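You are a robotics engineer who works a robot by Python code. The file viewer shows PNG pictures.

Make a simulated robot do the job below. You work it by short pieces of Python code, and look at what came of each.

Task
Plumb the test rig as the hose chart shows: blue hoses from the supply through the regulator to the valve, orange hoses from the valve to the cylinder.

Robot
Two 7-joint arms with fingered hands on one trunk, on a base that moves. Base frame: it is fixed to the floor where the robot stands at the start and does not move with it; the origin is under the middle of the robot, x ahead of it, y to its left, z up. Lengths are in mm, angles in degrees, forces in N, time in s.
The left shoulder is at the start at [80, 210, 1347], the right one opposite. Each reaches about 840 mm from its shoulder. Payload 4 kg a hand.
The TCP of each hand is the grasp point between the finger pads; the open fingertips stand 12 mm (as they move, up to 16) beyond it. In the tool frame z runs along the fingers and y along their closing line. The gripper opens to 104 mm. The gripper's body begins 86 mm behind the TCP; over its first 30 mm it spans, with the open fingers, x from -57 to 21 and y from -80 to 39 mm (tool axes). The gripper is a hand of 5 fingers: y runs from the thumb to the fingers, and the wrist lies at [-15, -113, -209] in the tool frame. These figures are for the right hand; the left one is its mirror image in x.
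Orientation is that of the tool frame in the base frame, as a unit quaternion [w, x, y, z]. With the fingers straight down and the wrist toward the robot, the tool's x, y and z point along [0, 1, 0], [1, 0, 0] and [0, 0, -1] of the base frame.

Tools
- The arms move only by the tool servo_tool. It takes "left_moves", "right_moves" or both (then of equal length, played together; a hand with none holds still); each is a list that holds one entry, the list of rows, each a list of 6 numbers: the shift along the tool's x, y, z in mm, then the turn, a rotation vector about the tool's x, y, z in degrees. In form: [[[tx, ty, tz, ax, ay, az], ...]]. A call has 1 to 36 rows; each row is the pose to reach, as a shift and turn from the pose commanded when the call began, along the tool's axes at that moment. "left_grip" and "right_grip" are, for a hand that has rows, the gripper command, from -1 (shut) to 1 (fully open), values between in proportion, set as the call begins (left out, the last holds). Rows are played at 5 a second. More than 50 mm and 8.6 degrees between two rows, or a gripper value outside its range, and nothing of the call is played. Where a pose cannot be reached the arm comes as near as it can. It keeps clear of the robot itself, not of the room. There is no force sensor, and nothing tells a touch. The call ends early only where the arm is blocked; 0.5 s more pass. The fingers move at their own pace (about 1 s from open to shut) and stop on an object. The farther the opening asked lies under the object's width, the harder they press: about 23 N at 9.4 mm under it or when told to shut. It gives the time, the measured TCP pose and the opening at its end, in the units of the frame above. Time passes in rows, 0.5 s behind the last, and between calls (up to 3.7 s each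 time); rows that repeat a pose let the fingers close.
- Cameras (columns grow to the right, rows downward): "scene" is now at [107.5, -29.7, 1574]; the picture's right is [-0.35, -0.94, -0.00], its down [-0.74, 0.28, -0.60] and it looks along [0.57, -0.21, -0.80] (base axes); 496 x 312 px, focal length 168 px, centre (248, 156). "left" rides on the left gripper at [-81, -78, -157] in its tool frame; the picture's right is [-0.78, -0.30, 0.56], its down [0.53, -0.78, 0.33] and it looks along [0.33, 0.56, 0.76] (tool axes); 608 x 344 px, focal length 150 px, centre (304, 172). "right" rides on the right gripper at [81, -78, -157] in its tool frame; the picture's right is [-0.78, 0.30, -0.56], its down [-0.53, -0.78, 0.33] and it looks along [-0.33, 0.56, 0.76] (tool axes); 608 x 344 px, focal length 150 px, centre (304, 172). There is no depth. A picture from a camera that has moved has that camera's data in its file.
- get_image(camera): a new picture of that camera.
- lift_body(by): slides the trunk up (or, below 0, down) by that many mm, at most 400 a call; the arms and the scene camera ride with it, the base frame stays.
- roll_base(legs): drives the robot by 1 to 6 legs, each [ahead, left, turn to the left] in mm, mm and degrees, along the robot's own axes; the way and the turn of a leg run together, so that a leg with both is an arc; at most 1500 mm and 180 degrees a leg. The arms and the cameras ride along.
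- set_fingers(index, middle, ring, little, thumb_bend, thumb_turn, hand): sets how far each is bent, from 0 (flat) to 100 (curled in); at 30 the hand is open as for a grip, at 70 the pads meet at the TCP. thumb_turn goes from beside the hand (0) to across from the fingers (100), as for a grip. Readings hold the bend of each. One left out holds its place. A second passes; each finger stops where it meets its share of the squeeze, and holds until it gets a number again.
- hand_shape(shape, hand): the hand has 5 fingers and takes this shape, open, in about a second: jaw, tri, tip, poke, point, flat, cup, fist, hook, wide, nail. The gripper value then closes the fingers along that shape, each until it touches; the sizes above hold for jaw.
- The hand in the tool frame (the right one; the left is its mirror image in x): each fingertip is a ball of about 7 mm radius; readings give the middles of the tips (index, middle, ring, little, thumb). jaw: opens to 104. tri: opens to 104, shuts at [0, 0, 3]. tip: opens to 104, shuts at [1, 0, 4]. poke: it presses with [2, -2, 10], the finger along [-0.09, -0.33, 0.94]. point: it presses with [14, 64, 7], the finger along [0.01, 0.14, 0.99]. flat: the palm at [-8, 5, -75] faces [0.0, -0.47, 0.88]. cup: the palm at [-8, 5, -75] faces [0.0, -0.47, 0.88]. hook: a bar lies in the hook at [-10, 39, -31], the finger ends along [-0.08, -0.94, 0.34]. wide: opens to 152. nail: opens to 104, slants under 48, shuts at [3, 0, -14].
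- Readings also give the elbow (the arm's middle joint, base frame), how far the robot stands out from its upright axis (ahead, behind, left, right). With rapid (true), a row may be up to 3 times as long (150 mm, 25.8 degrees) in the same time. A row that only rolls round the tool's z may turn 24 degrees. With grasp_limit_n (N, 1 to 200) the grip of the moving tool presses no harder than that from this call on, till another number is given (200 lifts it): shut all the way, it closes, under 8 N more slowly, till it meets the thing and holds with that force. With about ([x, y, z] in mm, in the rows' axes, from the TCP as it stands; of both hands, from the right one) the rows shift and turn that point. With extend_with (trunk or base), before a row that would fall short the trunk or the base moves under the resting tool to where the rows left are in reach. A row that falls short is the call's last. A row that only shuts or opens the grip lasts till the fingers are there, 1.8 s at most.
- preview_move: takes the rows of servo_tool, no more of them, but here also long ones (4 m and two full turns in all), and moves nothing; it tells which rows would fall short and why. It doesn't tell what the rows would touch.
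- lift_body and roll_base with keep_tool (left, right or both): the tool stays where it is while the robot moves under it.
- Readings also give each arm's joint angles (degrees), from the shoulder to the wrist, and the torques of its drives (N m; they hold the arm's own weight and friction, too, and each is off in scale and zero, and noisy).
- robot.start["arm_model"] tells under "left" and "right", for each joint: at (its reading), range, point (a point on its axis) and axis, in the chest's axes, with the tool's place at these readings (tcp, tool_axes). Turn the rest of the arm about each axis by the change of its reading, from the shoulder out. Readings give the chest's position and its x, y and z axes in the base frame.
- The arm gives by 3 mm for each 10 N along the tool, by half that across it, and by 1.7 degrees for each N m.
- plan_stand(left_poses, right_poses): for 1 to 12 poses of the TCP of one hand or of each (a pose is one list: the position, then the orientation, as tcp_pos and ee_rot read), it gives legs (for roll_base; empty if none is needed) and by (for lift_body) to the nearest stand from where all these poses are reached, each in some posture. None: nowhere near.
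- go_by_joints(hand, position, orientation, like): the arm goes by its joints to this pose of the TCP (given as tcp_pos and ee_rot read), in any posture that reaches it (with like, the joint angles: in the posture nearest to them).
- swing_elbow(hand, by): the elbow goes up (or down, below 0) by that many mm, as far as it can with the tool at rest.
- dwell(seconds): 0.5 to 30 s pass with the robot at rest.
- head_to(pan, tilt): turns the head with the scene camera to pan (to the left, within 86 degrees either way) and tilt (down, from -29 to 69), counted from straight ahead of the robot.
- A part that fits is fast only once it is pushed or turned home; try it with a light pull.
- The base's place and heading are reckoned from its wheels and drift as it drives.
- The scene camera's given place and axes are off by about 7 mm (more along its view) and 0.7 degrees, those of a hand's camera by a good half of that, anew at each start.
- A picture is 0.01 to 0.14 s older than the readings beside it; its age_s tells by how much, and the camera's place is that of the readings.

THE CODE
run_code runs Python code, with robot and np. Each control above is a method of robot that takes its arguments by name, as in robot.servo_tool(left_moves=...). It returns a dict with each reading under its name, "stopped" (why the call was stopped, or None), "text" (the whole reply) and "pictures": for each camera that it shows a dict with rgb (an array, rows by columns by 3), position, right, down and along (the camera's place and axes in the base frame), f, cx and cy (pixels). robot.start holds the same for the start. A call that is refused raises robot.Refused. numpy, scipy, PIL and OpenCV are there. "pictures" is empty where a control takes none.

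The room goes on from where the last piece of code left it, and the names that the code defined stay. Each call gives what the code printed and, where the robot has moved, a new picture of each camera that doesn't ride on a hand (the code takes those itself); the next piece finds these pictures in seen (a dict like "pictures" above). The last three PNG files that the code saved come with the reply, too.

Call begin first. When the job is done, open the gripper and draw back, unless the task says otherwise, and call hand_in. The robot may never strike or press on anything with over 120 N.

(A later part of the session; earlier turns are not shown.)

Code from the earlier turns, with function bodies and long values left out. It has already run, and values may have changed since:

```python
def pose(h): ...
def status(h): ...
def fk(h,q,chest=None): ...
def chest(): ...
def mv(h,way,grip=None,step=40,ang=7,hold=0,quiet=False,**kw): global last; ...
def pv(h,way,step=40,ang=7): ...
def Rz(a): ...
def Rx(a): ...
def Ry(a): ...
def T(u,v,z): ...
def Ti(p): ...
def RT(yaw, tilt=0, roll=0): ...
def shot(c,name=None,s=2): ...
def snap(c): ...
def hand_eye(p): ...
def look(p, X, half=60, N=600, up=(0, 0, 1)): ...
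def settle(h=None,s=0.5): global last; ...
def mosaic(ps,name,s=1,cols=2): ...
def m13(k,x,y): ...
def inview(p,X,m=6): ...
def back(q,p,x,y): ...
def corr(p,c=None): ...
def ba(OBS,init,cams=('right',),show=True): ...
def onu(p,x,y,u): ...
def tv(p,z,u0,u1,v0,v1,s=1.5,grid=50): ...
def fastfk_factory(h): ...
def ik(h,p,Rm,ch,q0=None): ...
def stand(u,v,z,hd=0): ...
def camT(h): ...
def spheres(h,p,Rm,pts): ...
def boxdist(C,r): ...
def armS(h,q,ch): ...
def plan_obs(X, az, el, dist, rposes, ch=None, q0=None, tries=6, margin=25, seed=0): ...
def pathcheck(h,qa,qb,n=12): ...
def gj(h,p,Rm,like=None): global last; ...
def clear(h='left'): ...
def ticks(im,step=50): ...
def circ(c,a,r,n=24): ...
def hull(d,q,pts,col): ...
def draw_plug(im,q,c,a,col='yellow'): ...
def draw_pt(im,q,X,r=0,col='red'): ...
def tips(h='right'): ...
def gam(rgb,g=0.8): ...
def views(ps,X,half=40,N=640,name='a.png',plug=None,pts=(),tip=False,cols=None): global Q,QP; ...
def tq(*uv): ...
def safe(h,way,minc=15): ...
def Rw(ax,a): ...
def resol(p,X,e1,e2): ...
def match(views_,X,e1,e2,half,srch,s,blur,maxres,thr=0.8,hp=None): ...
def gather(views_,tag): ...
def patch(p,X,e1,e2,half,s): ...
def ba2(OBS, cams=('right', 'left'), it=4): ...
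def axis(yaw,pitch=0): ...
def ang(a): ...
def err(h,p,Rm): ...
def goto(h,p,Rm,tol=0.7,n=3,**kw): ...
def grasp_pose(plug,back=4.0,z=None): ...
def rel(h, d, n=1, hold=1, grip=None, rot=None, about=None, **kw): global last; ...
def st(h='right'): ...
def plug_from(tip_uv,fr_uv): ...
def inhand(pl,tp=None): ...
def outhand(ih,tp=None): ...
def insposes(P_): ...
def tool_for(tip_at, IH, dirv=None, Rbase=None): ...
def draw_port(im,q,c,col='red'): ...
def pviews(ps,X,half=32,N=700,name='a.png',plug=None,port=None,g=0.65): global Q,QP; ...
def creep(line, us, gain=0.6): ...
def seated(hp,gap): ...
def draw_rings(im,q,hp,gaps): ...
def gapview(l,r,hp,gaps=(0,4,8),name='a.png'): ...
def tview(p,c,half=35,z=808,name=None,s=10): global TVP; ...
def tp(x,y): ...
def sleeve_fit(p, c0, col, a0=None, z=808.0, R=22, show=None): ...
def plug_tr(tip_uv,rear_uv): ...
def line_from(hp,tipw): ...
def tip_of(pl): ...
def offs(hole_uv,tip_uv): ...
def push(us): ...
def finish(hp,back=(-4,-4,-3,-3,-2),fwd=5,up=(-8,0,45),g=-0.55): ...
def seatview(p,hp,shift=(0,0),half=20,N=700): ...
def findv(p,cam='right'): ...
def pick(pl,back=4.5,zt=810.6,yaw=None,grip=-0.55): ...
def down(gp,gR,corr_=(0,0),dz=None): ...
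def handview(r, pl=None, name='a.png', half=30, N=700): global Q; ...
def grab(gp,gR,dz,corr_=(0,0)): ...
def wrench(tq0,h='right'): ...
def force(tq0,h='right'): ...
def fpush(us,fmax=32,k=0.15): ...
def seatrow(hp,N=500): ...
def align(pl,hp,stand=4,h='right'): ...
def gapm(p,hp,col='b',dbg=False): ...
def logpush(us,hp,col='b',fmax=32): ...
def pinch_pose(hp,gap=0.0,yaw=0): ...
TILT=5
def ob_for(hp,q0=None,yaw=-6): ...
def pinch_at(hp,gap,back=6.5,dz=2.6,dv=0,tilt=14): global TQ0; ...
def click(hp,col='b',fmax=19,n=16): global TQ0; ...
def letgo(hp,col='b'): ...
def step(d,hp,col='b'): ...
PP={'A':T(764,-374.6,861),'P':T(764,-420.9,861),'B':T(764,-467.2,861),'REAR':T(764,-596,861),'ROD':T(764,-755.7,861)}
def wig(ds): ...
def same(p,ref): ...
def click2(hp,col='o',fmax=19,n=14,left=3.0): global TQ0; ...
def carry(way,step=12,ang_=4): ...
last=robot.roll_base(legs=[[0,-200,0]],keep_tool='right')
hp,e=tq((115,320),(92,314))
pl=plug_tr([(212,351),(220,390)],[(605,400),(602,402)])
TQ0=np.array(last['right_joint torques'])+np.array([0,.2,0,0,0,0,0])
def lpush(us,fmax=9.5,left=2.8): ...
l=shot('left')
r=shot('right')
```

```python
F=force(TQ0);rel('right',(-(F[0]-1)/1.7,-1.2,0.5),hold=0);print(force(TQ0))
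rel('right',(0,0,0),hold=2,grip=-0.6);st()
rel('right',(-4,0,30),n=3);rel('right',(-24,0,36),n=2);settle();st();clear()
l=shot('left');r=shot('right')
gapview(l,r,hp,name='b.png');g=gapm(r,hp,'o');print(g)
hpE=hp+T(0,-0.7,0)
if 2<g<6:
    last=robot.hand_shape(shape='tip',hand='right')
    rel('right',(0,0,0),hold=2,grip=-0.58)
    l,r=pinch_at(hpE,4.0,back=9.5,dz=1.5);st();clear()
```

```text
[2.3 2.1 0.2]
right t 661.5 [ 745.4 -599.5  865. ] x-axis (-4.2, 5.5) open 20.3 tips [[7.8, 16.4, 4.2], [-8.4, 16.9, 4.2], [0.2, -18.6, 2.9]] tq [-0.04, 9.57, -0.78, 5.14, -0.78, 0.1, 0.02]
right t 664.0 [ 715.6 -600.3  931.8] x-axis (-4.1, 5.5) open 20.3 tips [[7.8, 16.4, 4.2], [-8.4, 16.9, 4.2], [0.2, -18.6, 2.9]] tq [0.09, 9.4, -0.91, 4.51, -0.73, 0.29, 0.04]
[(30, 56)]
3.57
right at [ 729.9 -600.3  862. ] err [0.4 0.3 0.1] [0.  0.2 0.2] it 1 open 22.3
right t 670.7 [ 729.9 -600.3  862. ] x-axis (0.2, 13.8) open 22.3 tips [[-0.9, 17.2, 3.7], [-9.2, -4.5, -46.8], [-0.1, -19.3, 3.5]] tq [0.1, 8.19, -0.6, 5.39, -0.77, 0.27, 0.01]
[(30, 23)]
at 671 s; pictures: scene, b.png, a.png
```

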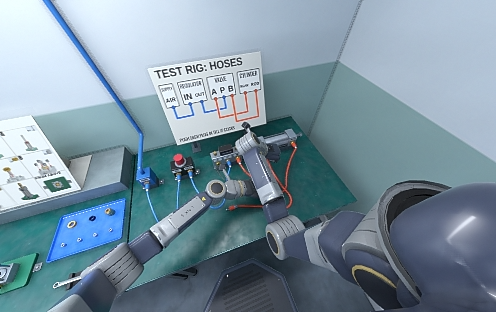

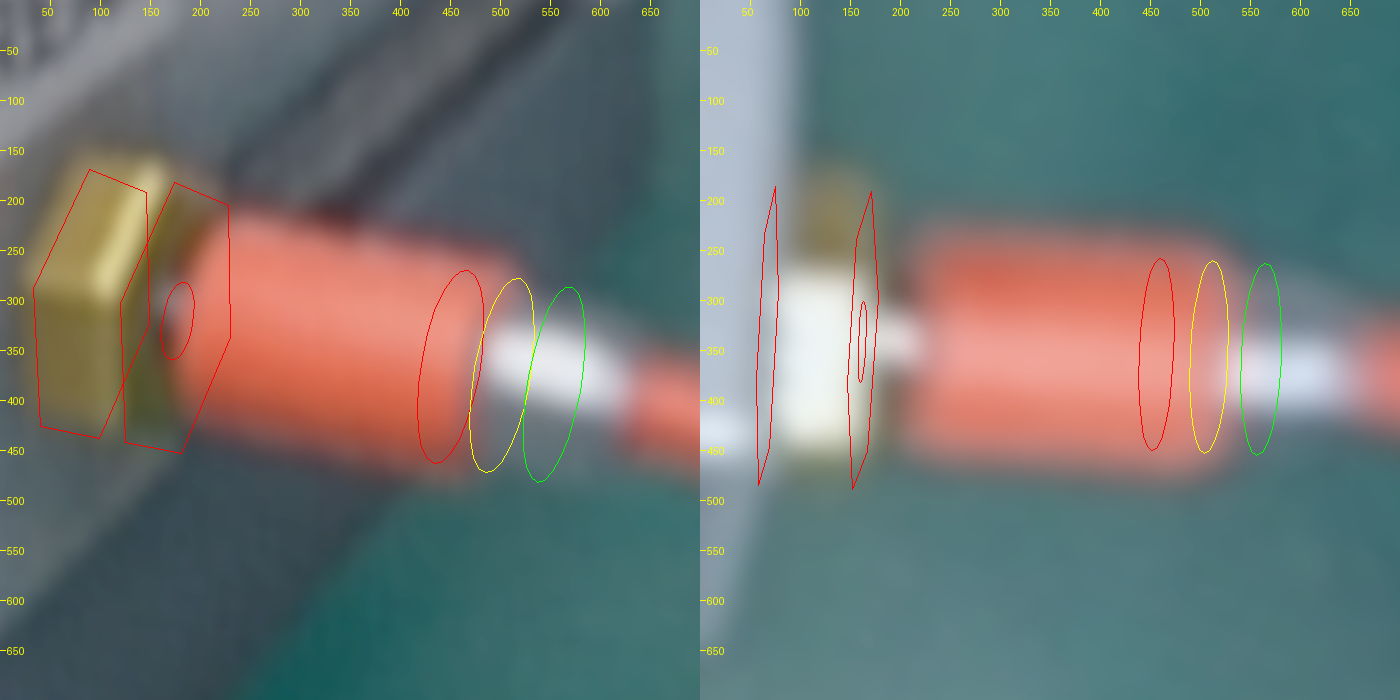

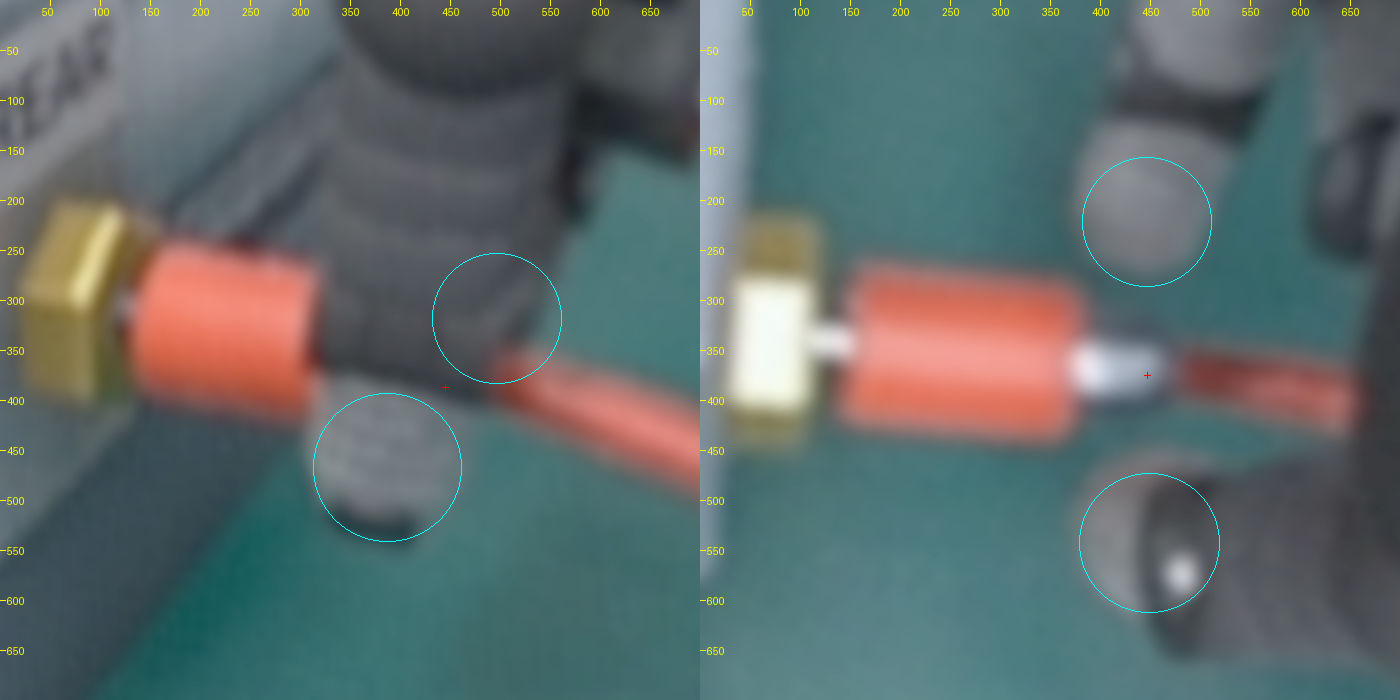

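```python
rel('right',(0,0.8,0.2));click2(hpE)
```

```text
right t 673.3 [ 730.4 -599.   861.9] x-axis (0.2, 13.8) open 7.8 tips [[1.0, 10.6, 3.0], [-8.6, -3.1, -57.2], [-0.4, -11.9, 2.4]] tq [-0.05, 8.09, -0.74, 5.45, -0.74, 0.51, 0.05]
[ 1.1 -0.2 -0.7]
  (2, 0, 0) [ 728.7 -599.4  861.2] F [ 3.9 -0.6 -1. ] gap 3.9
  (2, np.float64(0.4), np.float64(0.2)) [ 731.1 -600.3  862.5] F [ 8.7 -0.7 -1.3] gap 3.94
  (1.5, np.float64(0.7), np.float64(0.2)) [ 731.1 -600.6  861.2] F [12.2 -0.6 -2. ] gap 3.75
  (1.5, np.float64(0.8), np.float64(0.3)) [ 731.5 -600.8  861.5] F [12.7 -0.3 -1.8] gap 4.11
  (1.5, np.float64(0.8), np.float64(0.2)) [ 731.1 -600.3  862.5] F [13.2  0.5 -1. ] gap 3.7
  (1.5, np.float64(0.6), np.float64(-0.0)) [ 733.4 -600.6  860.8] F [14.4  0.1 -1.7] gap 3.28
  (1.5, np.float64(0.8), np.float64(0.2)) [ 734.4 -600.2  862.6] F [15.   0.8 -1.6] gap 3.21
  (1.5, np.float64(0.6), np.float64(0.1)) [ 737.6 -599.1  862.5] F [11.4  2.1 -0.9] gap -0.37
at 678 s; pictures: scene, a.png
```

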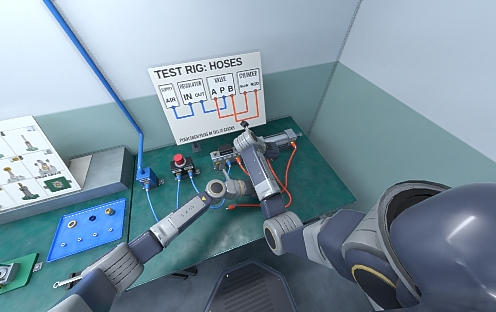

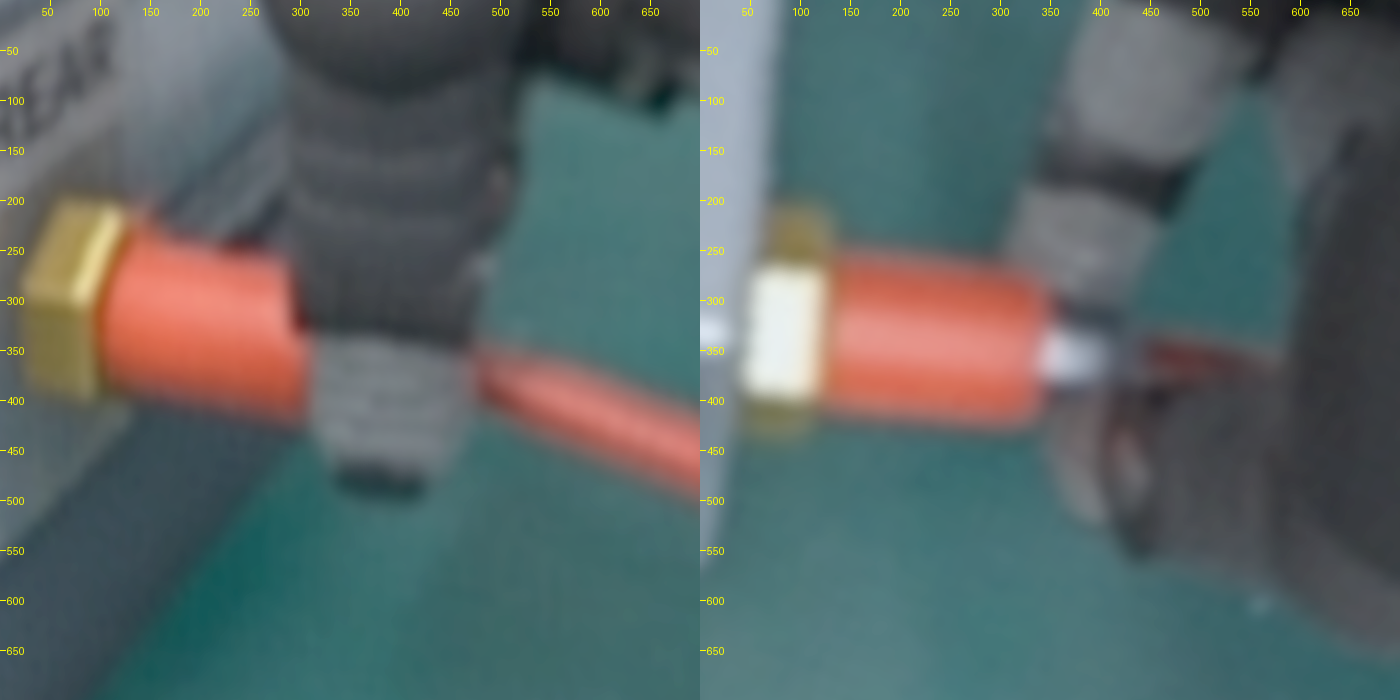

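```python
letgo(hpE,'o')
```

```text
-3.1920819197426975 [ 735.8 -597.7  862.4] F [6.5 2.8 0.2] gap -0.24
  -3.1920819197426975 [ 735.4 -599.   863.2] F [ 2.1  2.2 -0.8] gap -0.24
  -3.1920819197426975 [ 734.5 -597.   862.2] F [-2.9  2.5  0.7] gap -0.1
  3.9437921155426388 [ 734.5 -597.5  863.7] F [1.6 1.3 1. ] gap -0.0
gap released -0.07
gap 0.24
at 683 s; pictures: scene, a.png
```

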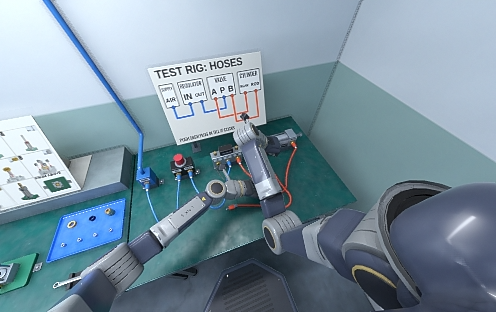

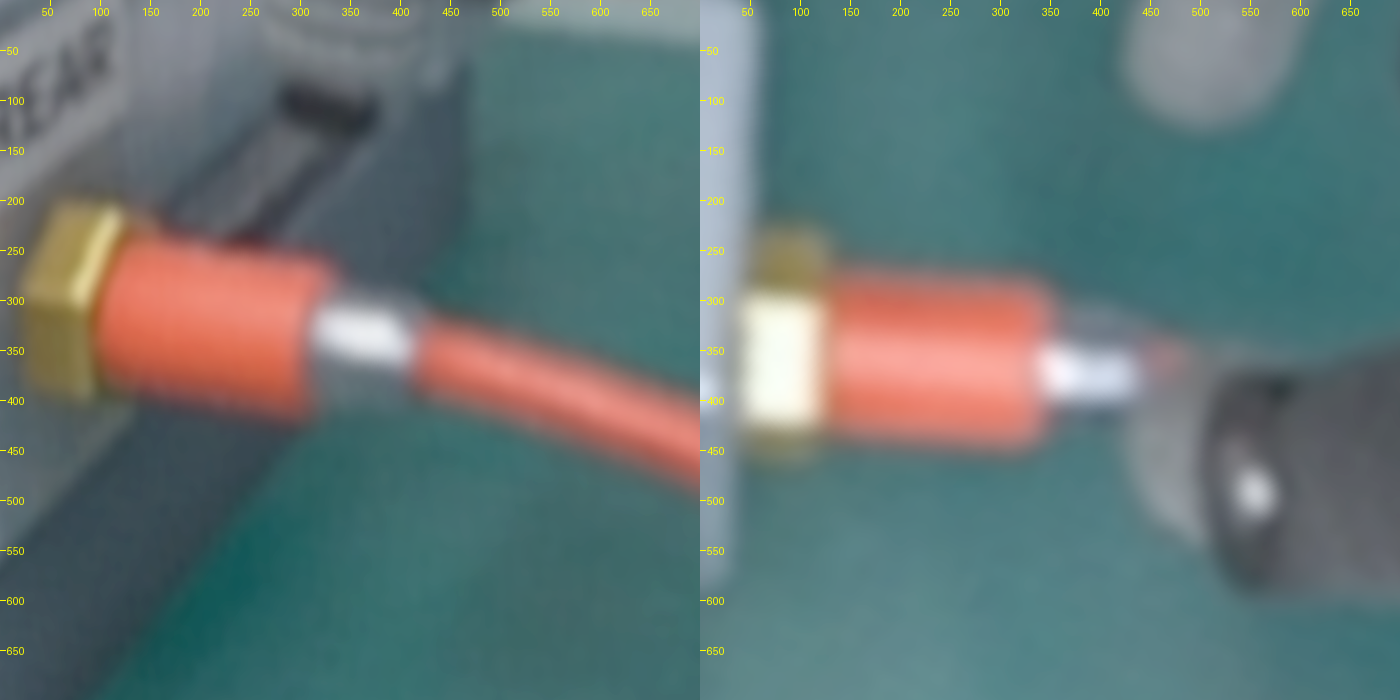

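```python
rel('right',(-15,0,40),n=2)
pl_,Rl=pose('left')
way=[(pl_+T(0,100,8),Rl),(pl_+T(0,210,25),Rl),(T(581,-205,1004),Rl)]
if safe('left',way): mv('left',way,step=35,quiet=True)
last=robot.hand_shape(shape='tri',hand='right')
mv('right',[(T(620,-600,950),RT(35,TILT))],grip=-0.55,step=30,quiet=True)
last=robot.roll_base(legs=[[0,200,0]]);print(last['stopped']);settle();st();status('right');print(Ti(chest()[0]),last['robot x, y, heading'])
way=[(T(545,-402,885),RT(85,TILT))]
print(safe('right',way))
mv('right',way,step=30,quiet=True);settle();st();status('right')
s=shot('scene');tv(corr(s),808,420,860,-820,-150,1.7).save('c.png')
r=shot('right');tv(corr(r),808,440,660,-520,-280,4).save('b.png')
```

```text
safe? [33.2 63.2  0. ] rows 11 q [ 80.7  48.  -96.8  87.7 -59.6  77.5 -93.7]
None
right t 692.9 [ 616.3 -392.5  952.5] x-axis (35.0, 4.8) open 24.4 tips [[7.4, 19.3, 3.6], [-8.8, 17.5, 4.1], [-0.1, -18.3, 3.5]] tq [0.11, 4.75, -0.14, 4.54, -0.48, 0.66, 0.01]
right t 692.9 tcp [ 664.9 -302.9  952.5] open 24.4 J [-17.4   9.5  16.4 116.9 -30.3 -98.1  45.7] elb [331.9, -270.2, 963.8] stop None
[ 184.6 -121.2 1266.3] [199.1, -91.9, 8.4]
safe? [ 24.9 274.1   0. ] rows 8 q [ -9.2 -16.   32.4 121.2  22.1 -72.5 -12.6]
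True
right t 695.5 [ 545.  -402.3  885.3] x-axis (84.8, 4.8) open 24.4 tips [[7.4, 19.3, 3.6], [-8.8, 17.5, 4.1], [-0.1, -18.3, 3.5]] tq [0.1, 1.17, 0.45, 5.68, 0.2, 0.77, 0.07]
right t 695.5 tcp [ 595.7 -322.5  885.3] open 24.4 J [ -7.9 -16.8  31.6 121.9  22.2 -72.2 -12.8] elb [207.3, -308.4, 982.9] stop None
at 695 s; pictures: scene, c.png, b.png
```

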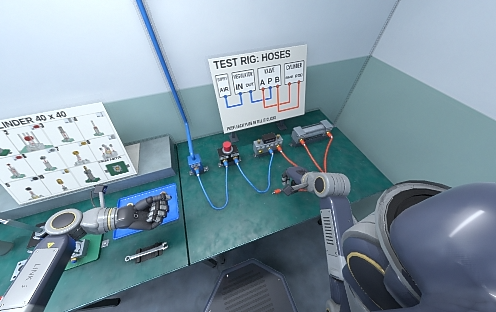

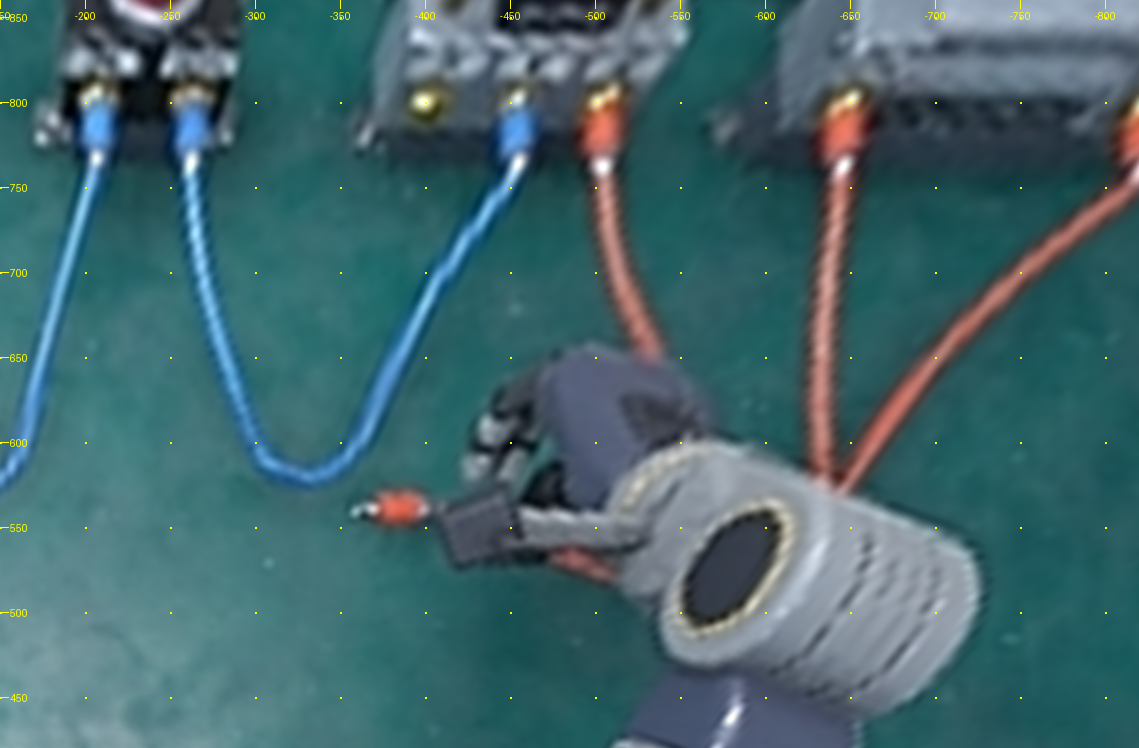

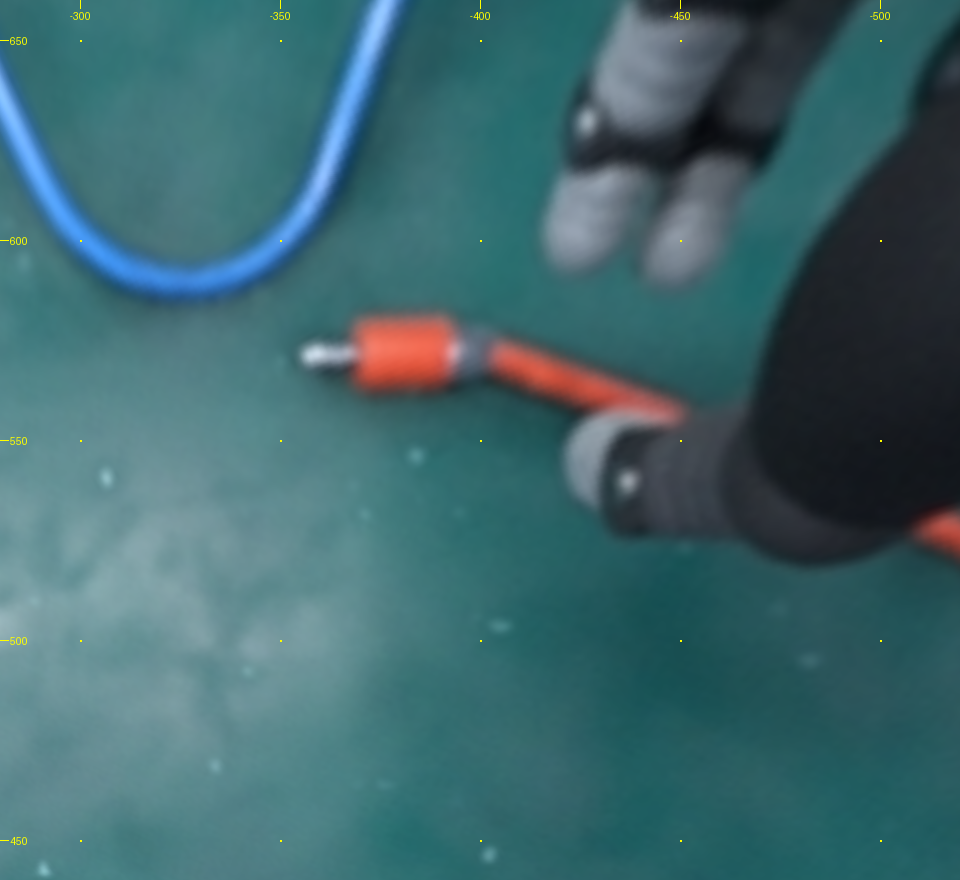

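```python
pl=sleeve_fit(r,T(572,-380,808),'o',91)
o=ob_for(PP['A'],q0=np.array([30,33,-90,75,-78,35,-75.]))
way=[(o[0]+T(0,230,35),o[1])]
if safe('left',way): mv('left',way,step=35,quiet=True)
gp,gR=pick(pl,back=3.5);r=shot('right')
handview(r,pl);print(inhand(pl));st();clear()
```

```text
plug [ 571.1 -380.7  808. ] yaw 91.3
cost 8.28 q [  2.   35.7 -74.9  61.6 -66.7  30.3 -87.7] tcp [ 586.1 -376.   917.5] cam [ 668.3 -201.3  942.7] D 206 uv [398.6  76.1] clear 19.0 28.0 129.0 ztool [ -1.5 -95.   31.3]
safe? [ 53.8 194.    0. ] rows 4 q [ 62.4  35.1 -98.4  85.6 -71.9  57.7 -88.9]
   (array([-0.5, -0.3,  5.6]), array([ 0. , -0.1,  0.1])) [-0.1  1.7  0.4  6.   0.3  0.7  0. ]
   (array([-1.2,  0.8,  4.7]), array([ 0. , -0.1,  0.1])) [-0.1  1.4  0.6  5.9  0.3  0.8  0. ]
(array([2. , 1.2, 7.5]), array([1. , 0. , 0.1]))
right t 701.0 [ 570.  -383.4  815.3] x-axis (91.4, 5.0) open 24.4 tips [[7.4, 19.3, 3.6], [-8.8, 17.5, 4.1], [-0.1, -18.3, 3.5]] tq [-0.06, 1.44, 0.56, 5.93, 0.32, 0.75, 0.02]
[(53, 157)]
at 701 s; pictures: scene, a.png
```

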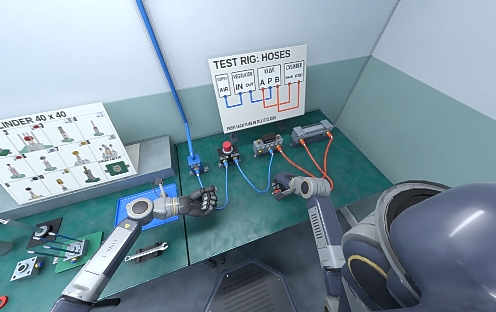

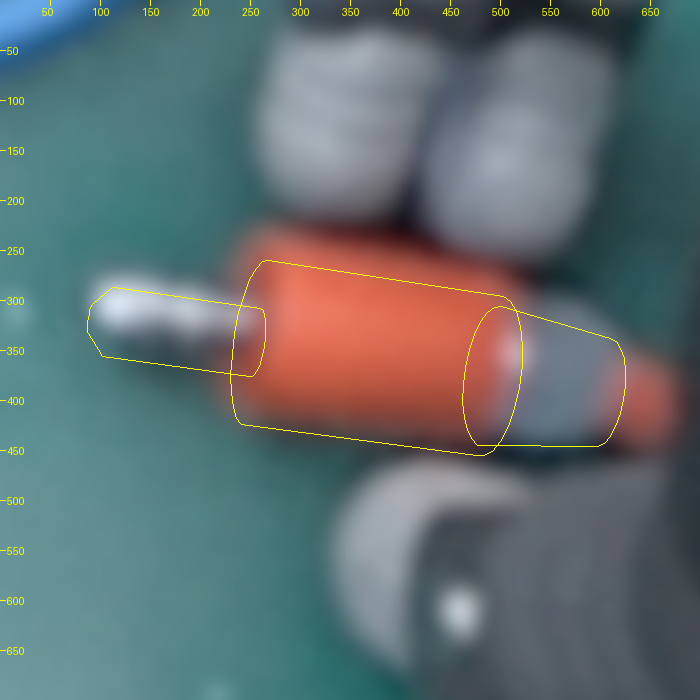

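```python
down(gp,gR,(1.8,-1.5),5.9)
rel('right',(0,0,0),hold=3,grip=-1);st()
rel('right',(0,0,14),n=3);st();r=shot('right');handview(r)
```

```text
[ 0.4 -0.9  2.1] [ 0.3  1.3  0.6  5.4  0.1  0.7 -0. ]
   [ 0.7 -1.   1.6] [ 0.6 -0.1  0.3  3.3 -0.1  0.3 -0.1]
right t 703.1 [ 573.6 -385.9  811.5] x-axis (91.4, 5.1) open 13.1 tips [[8.0, 11.2, 4.0], [-9.2, 11.9, 2.7], [0.0, -12.3, 2.3]] tq [0.44, -0.01, 0.52, 3.45, -0.12, -0.23, -0.04]
right t 704.9 [ 572.8 -382.3  822.1] x-axis (91.4, 5.1) open 10.9 tips [[8.0, 12.7, 3.8], [-10.0, 10.9, 3.0], [-0.7, -11.0, 2.1]] tq [-0.3, 1.61, 0.3, 6.33, 0.3, 0.72, 0.05]
at 705 s; pictures: scene, a.png
```

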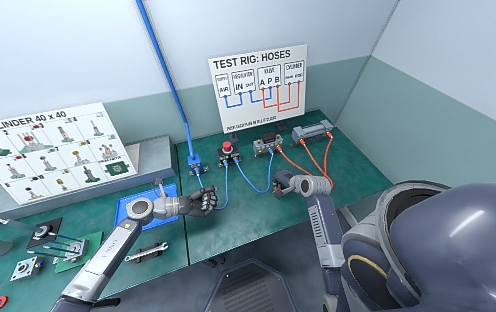

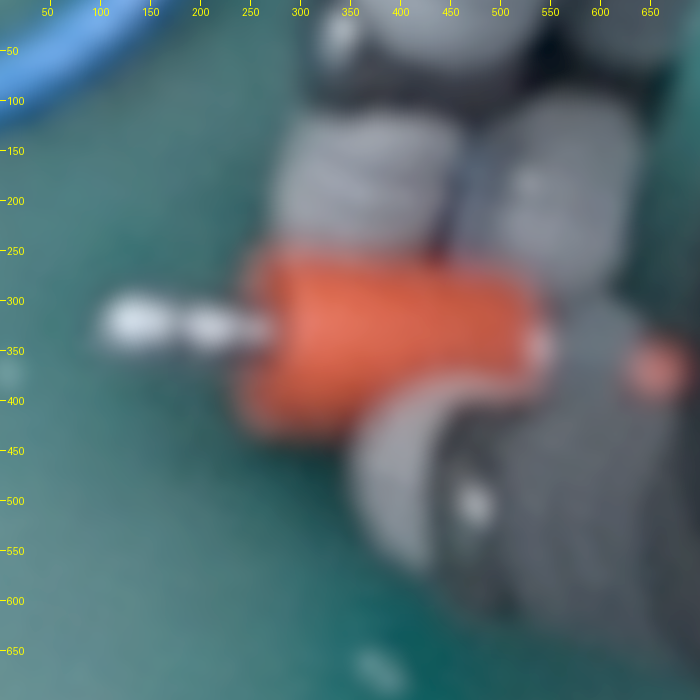

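```python
ok=carry([(T(590,-385,865),RT(72,TILT)),(T(650,-380,895),RT(36,TILT)),(T(700,-376,890),RT(6,TILT))],step=14,ang_=5)
s=shot('scene');r=shot('right');tv(corr(s),808,420,860,-820,-150,1.7).save('c.png');handview(r)
tv(corr(r),861,640,800,-480,-300,5).save('b.png')
```

```text
right t 706.1 [ 590.  -388.   867.5] x-axis (71.8, 4.8) open 10.9 tips [[8.0, 12.7, 3.8], [-10.0, 10.9, 3.0], [-0.7, -11.0, 2.1]] tq [-0.37, 2.69, 0.19, 5.65, -0.07, 0.78, -0.03]
right t 708.2 [ 649.9 -377.9  891.3] x-axis (35.9, 4.8) open 10.9 tips [[8.2, 11.4, 3.7], [-10.0, 10.9, 3.0], [-1.3, -12.2, 1.2]] tq [-0.63, 4.86, -0.41, 5.67, -0.62, 0.51, 0.08]
right t 709.8 [ 700.3 -378.5  891.4] x-axis (6.3, 5.3) open 11.0 tips [[7.3, 11.4, 4.4], [-8.6, 11.4, 2.7], [-1.3, -12.2, 1.2]] tq [0.52, 8.2, -0.37, 5.06, -0.79, 0.2, 0.03]
at 710 s; pictures: scene, c.png, a.png, b.png
```

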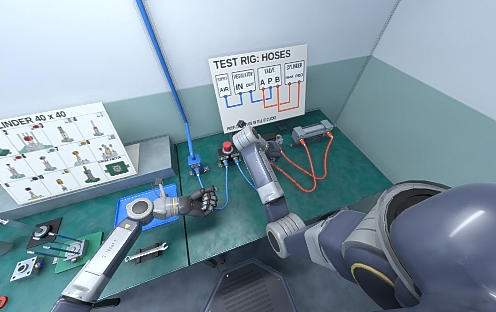

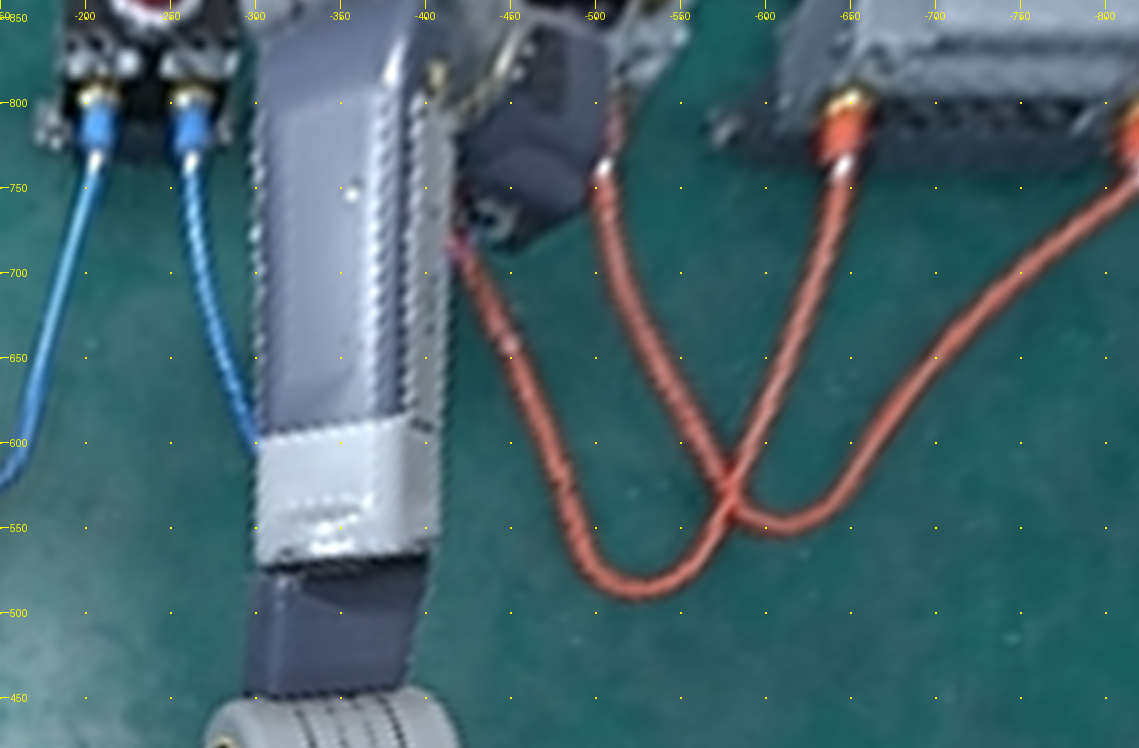

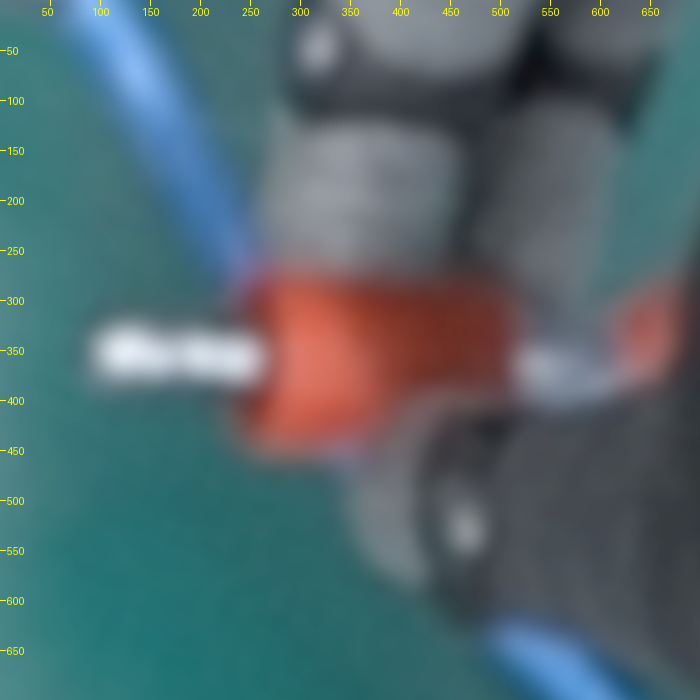

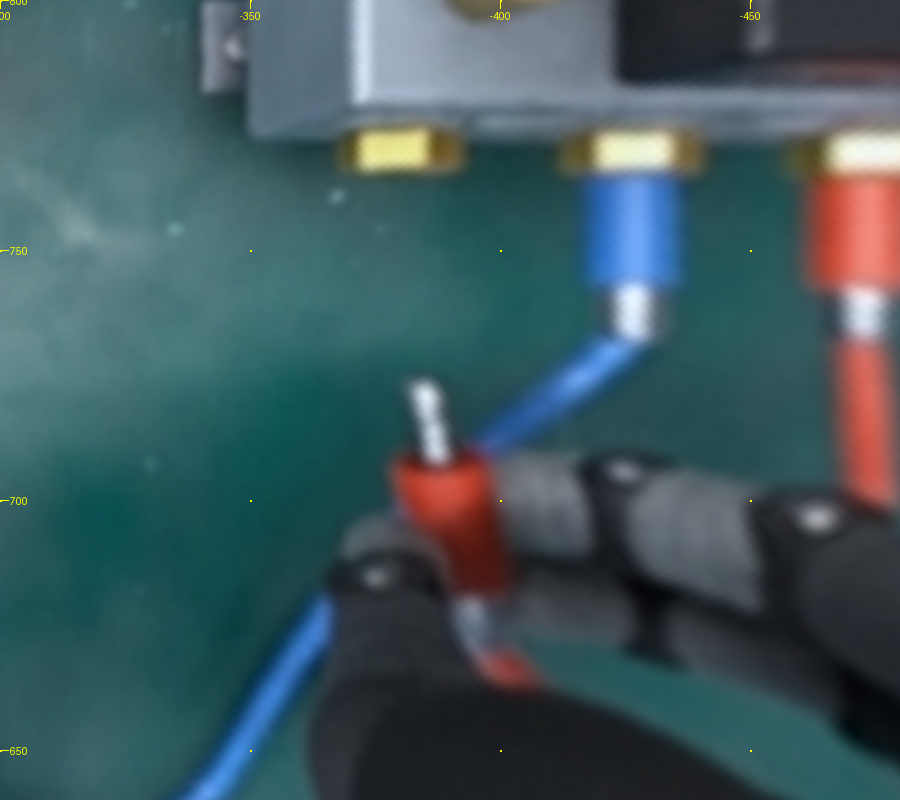

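```python
ok=carry([(T(720,-380,880),RT(-3,6)),(T(721,-380,867),RT(-3,6))],step=10)
o=ob_for(PP['A']+T(1,-5,0),q0=np.array([30,33,-90,75,-78,35,-75.]))
way=[(o[0]+T(0,100,16),o[1]),(o[0]+T(0,25,10),o[1])]
ok2=safe('left',way)
if ok and ok2: mv('left',way,step=40,quiet=True);settle();st()
l=shot('left');r=shot('right');P=PP['A']+T(1,-5,0)
pviews([l,r],P-T(32,0,0),42,port=P)
```

```text
right t 710.9 [ 720.4 -377.1  881.2] x-axis (-3.1, 6.1) open 11.1 tips [[7.3, 11.4, 4.4], [-8.6, 11.4, 2.7], [-1.3, -12.2, 1.2]] tq [0.19, 8.66, -0.65, 5.32, -0.73, 0.23, -0.02]
right t 711.7 [ 719.6 -380.4  864.9] x-axis (-3.0, 6.1) open 11.1 tips [[7.3, 11.4, 4.4], [-8.6, 11.4, 2.7], [-1.3, -12.2, 1.2]] tq [0.27, 9.24, -0.61, 5.26, -0.78, 0.16, -0.01]
cost 8.76 q [  0.5  36.2 -73.9  60.5 -65.8  30.5 -88.5] tcp [ 587.1 -380.   917.6] cam [ 670.2 -205.7  942.4] D 206 uv [398.6  76. ] clear 19.0 28.0 128.0 ztool [ -2.1 -94.9  31.5]
safe? [28.8 27.   0. ] rows 6 q [  8.6  35.9 -79.   66.3 -68.5  31.7 -85.2]
right t 714.0 [ 719.6 -381.   865.1] x-axis (-3.0, 6.1) open 10.2 tips [[7.3, 11.4, 4.4], [-9.9, 10.0, 2.1], [-0.8, -12.5, 2.7]] tq [0.06, 8.94, -0.76, 5.16, -0.8, 0.11, 0.02]
at 714 s; pictures: scene, a.png
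```

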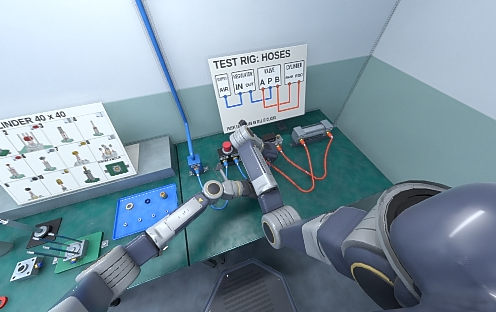

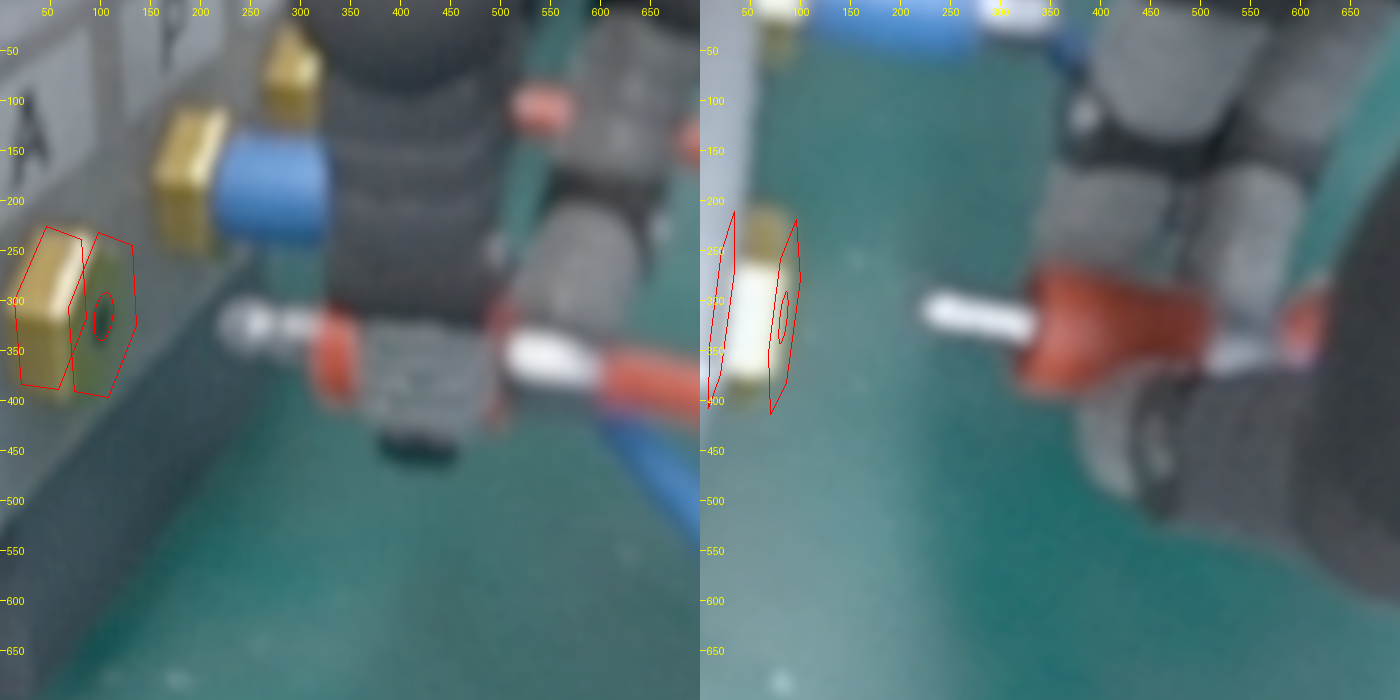

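```python
hp,e=tq((103,321),(80,310));print(Ti(hp),e)
pl=plug_tr([(221,323),(220,308)],[(600,377),(585,343)])
print(inhand(pl))
align(pl,hp,3.5);st()
l=shot('left');r=shot('right')
pviews([l,r],hp-T(20,0,0),30,port=hp,plug=(hp-T(3.5+25.5,0,0),axis(0)))
```

```text
[ 765.5 -380.8  859.9] [0.2, 0.2]
tip [ 749.8 -382.3  861.4] [0.7, 0.7] rear [ 702.5 -383.9  860.5] [1.1, 1.1] len 47.3 ang (1.9, 1.0)
(array([4.4, 2. , 4.7]), array([ 1. , -0.1,  0.1]))
rot [-0.   1.  -1.9] off [15.7  1.5 -1.5]
right t 715.6 [ 733.3 -378.6  864.2] x-axis (-4.9, 5.2) open 10.3 tips [[7.3, 11.4, 4.4], [-9.7, 10.8, 1.9], [-1.1, -12.3, 2.3]] tq [0.15, 9.37, -0.75, 5.12, -0.78, 0.09, 0.04]
at 716 s; pictures: scene, a.png
```

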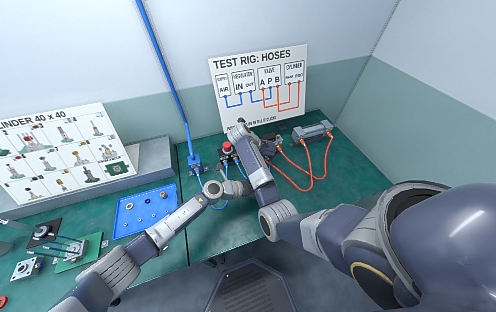

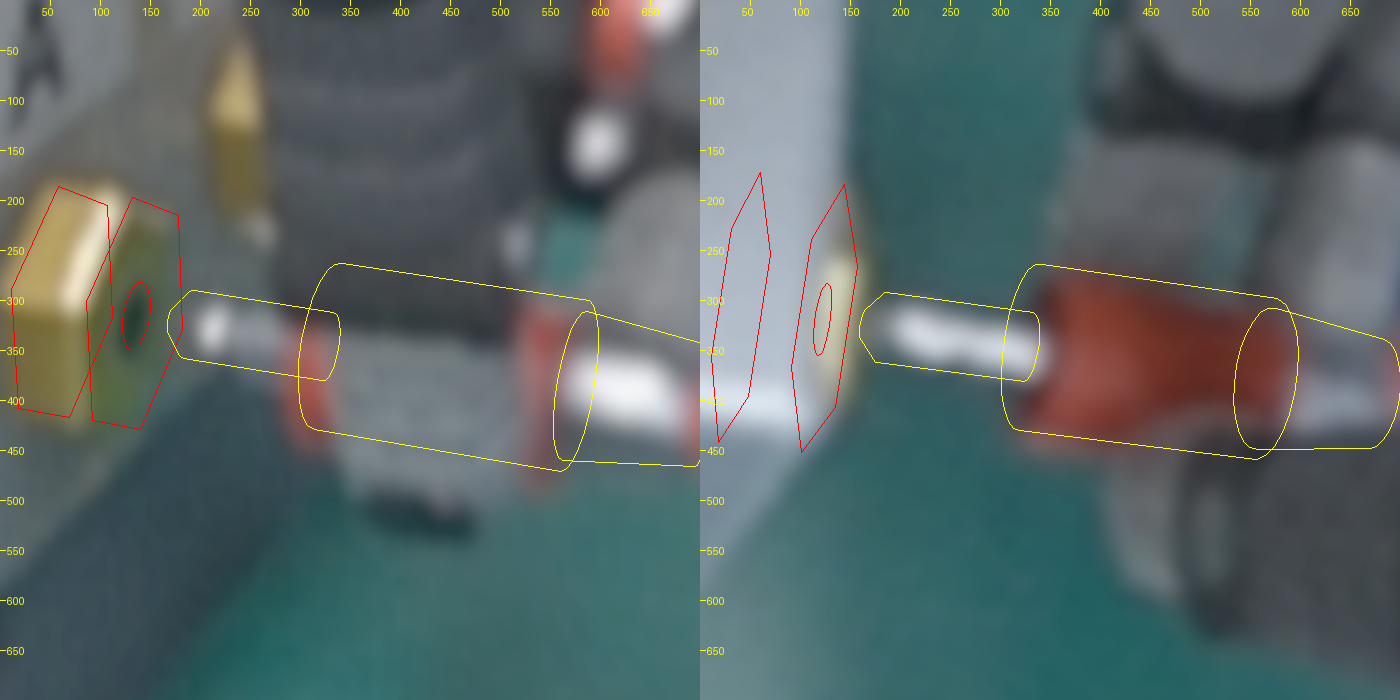

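```python
rel('right',(1,-0.9,0),hold=0)
TQ0=np.array(last['right_joint torques'])+np.array([0,.2,0,0,0,0,0])
fpush([3,2.5,2.5],fmax=5)
l=shot('left');r=shot('right')
pviews([l,r],hp-T(16,0,0),28,port=hp,plug=(hp-T(-4+25.5,0,0),axis(0)))
```

```text
3 [ 737.7 -381.   865.1] 9.7 F [-0.3  0.   0.3]
  2.5 [ 738.6 -381.   865.4] 9.7 F [ 0.1 -0.3 -0.1]
  2.5 [ 740.2 -381.2  865.5] 10.2 F [ 1.8 -0.8 -0.3]
at 718 s; pictures: scene, a.png
```

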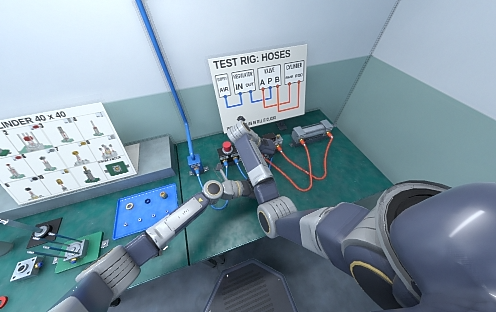

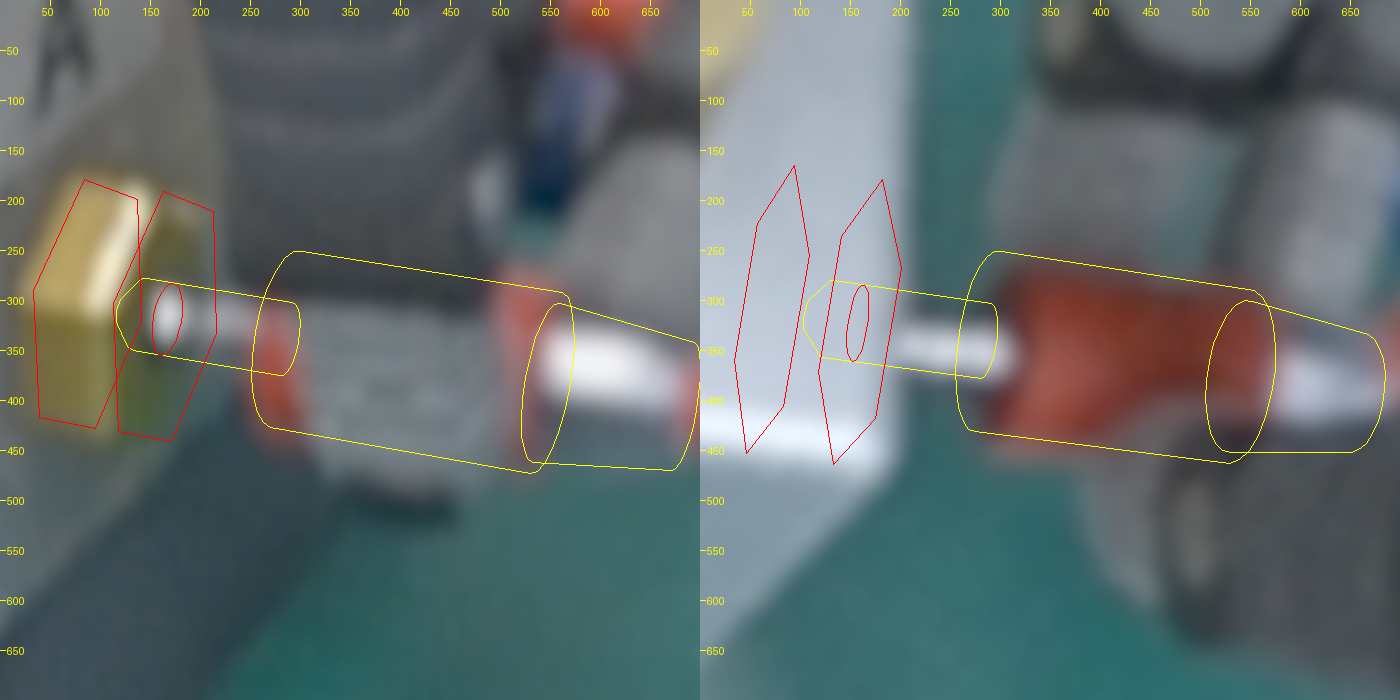

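```python
lpush([2.5,2,2,2,1.5,1.5,1.5])
l=shot('left');r=shot('right')
pviews([l,r],hp-T(16,0,0),28,port=hp,plug=(hp-T(4+11,0,0),axis(0)))
```

```text
2.5 [0.6 0.1] [ 741.3 -380.8  865.1] 10.3 F [ 4.4 -0.7 -0.9]
  2 [0.9 0.2] [ 743.9 -380.2  866.1] 10.3 F [ 3.4  0.4 -0. ]
  2 [ 0.3 -0.1] [ 744.1 -378.7  863.9] 10.3 F [ 5.8 -0.5 -1.8]
  2 [1.  0.5] [ 747.4 -378.7  866.9] 9.9 F [ 7.9  0.9 -1.1]
  1.5 [0.8 0.2] [ 747.  -378.7  865.2] 10.0 F [10.3  1.6 -1.7]
force limit
at 721 s; pictures: scene, a.png
```

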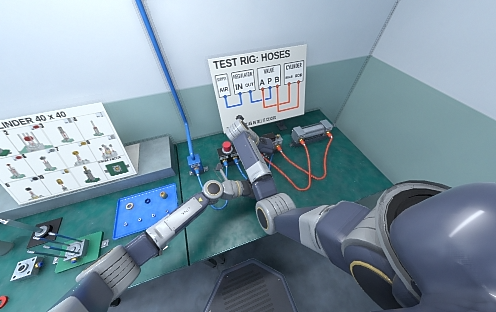

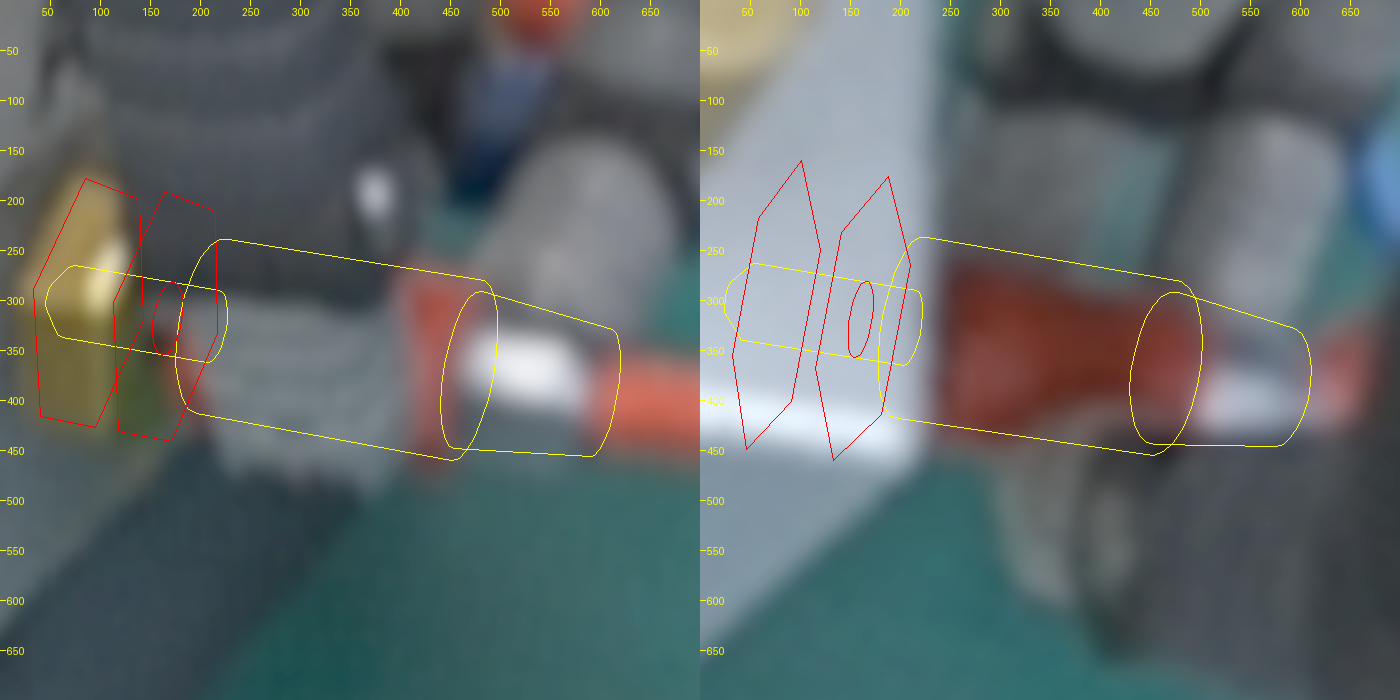

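```python
F=force(TQ0);rel('right',(-(F[0]-1)/1.7,-1.0,0.5),hold=0);print(force(TQ0))
rel('right',(0,0,0),hold=2,grip=-0.6);st()
rel('right',(-4,0,30),n=3);rel('right',(-26,0,36),n=2);settle();st();clear()
l=shot('left');r=shot('right')
gapview(l,r,hp,name='b.png');g=gapm(r,hp,'o');print(g)
hpA=hp+T(0,0,0.4)
if 2<g<6:
    last=robot.hand_shape(shape='tip',hand='right')
    rel('right',(0,0,0),hold=2,grip=-0.58)
    l,r=pinch_at(hpA,4.0,back=9.5,dz=1.6,dv=0.5);st();clear()
```

```text
[ 2.9  1.2 -0. ]
right t 722.8 [ 746.1 -377.5  867.3] x-axis (-5.0, 5.0) open 21.6 tips [[8.1, 17.3, 4.0], [-8.5, 17.2, 3.5], [-0.7, -18.3, 1.7]] tq [0.0, 9.7, -0.78, 5.18, -0.8, 0.05, 0.01]
right t 725.5 [ 715.1 -378.   930.7] x-axis (-5.1, 5.0) open 21.6 tips [[8.1, 17.3, 4.0], [-8.5, 17.2, 3.5], [-0.7, -18.3, 1.7]] tq [0.04, 9.52, -0.9, 4.3, -0.75, 0.19, 0.05]
[(33, 54)]
4.16
right at [ 730.8 -380.9  863. ] err [ 0.8 -0.6  1.1] [ 0.3 -0.2  0. ] it 2 open 20.8
right t 733.1 [ 730.8 -380.9  863. ] x-axis (-0.1, 14.2) open 20.8 tips [[0.2, 16.8, 3.7], [-8.8, -4.6, -46.9], [0.2, -19.4, 3.2]] tq [0.06, 7.98, -0.53, 5.31, -0.78, 0.24, 0.0]
[(33, 22)]
at 733 s; pictures: scene, b.png, a.png
```

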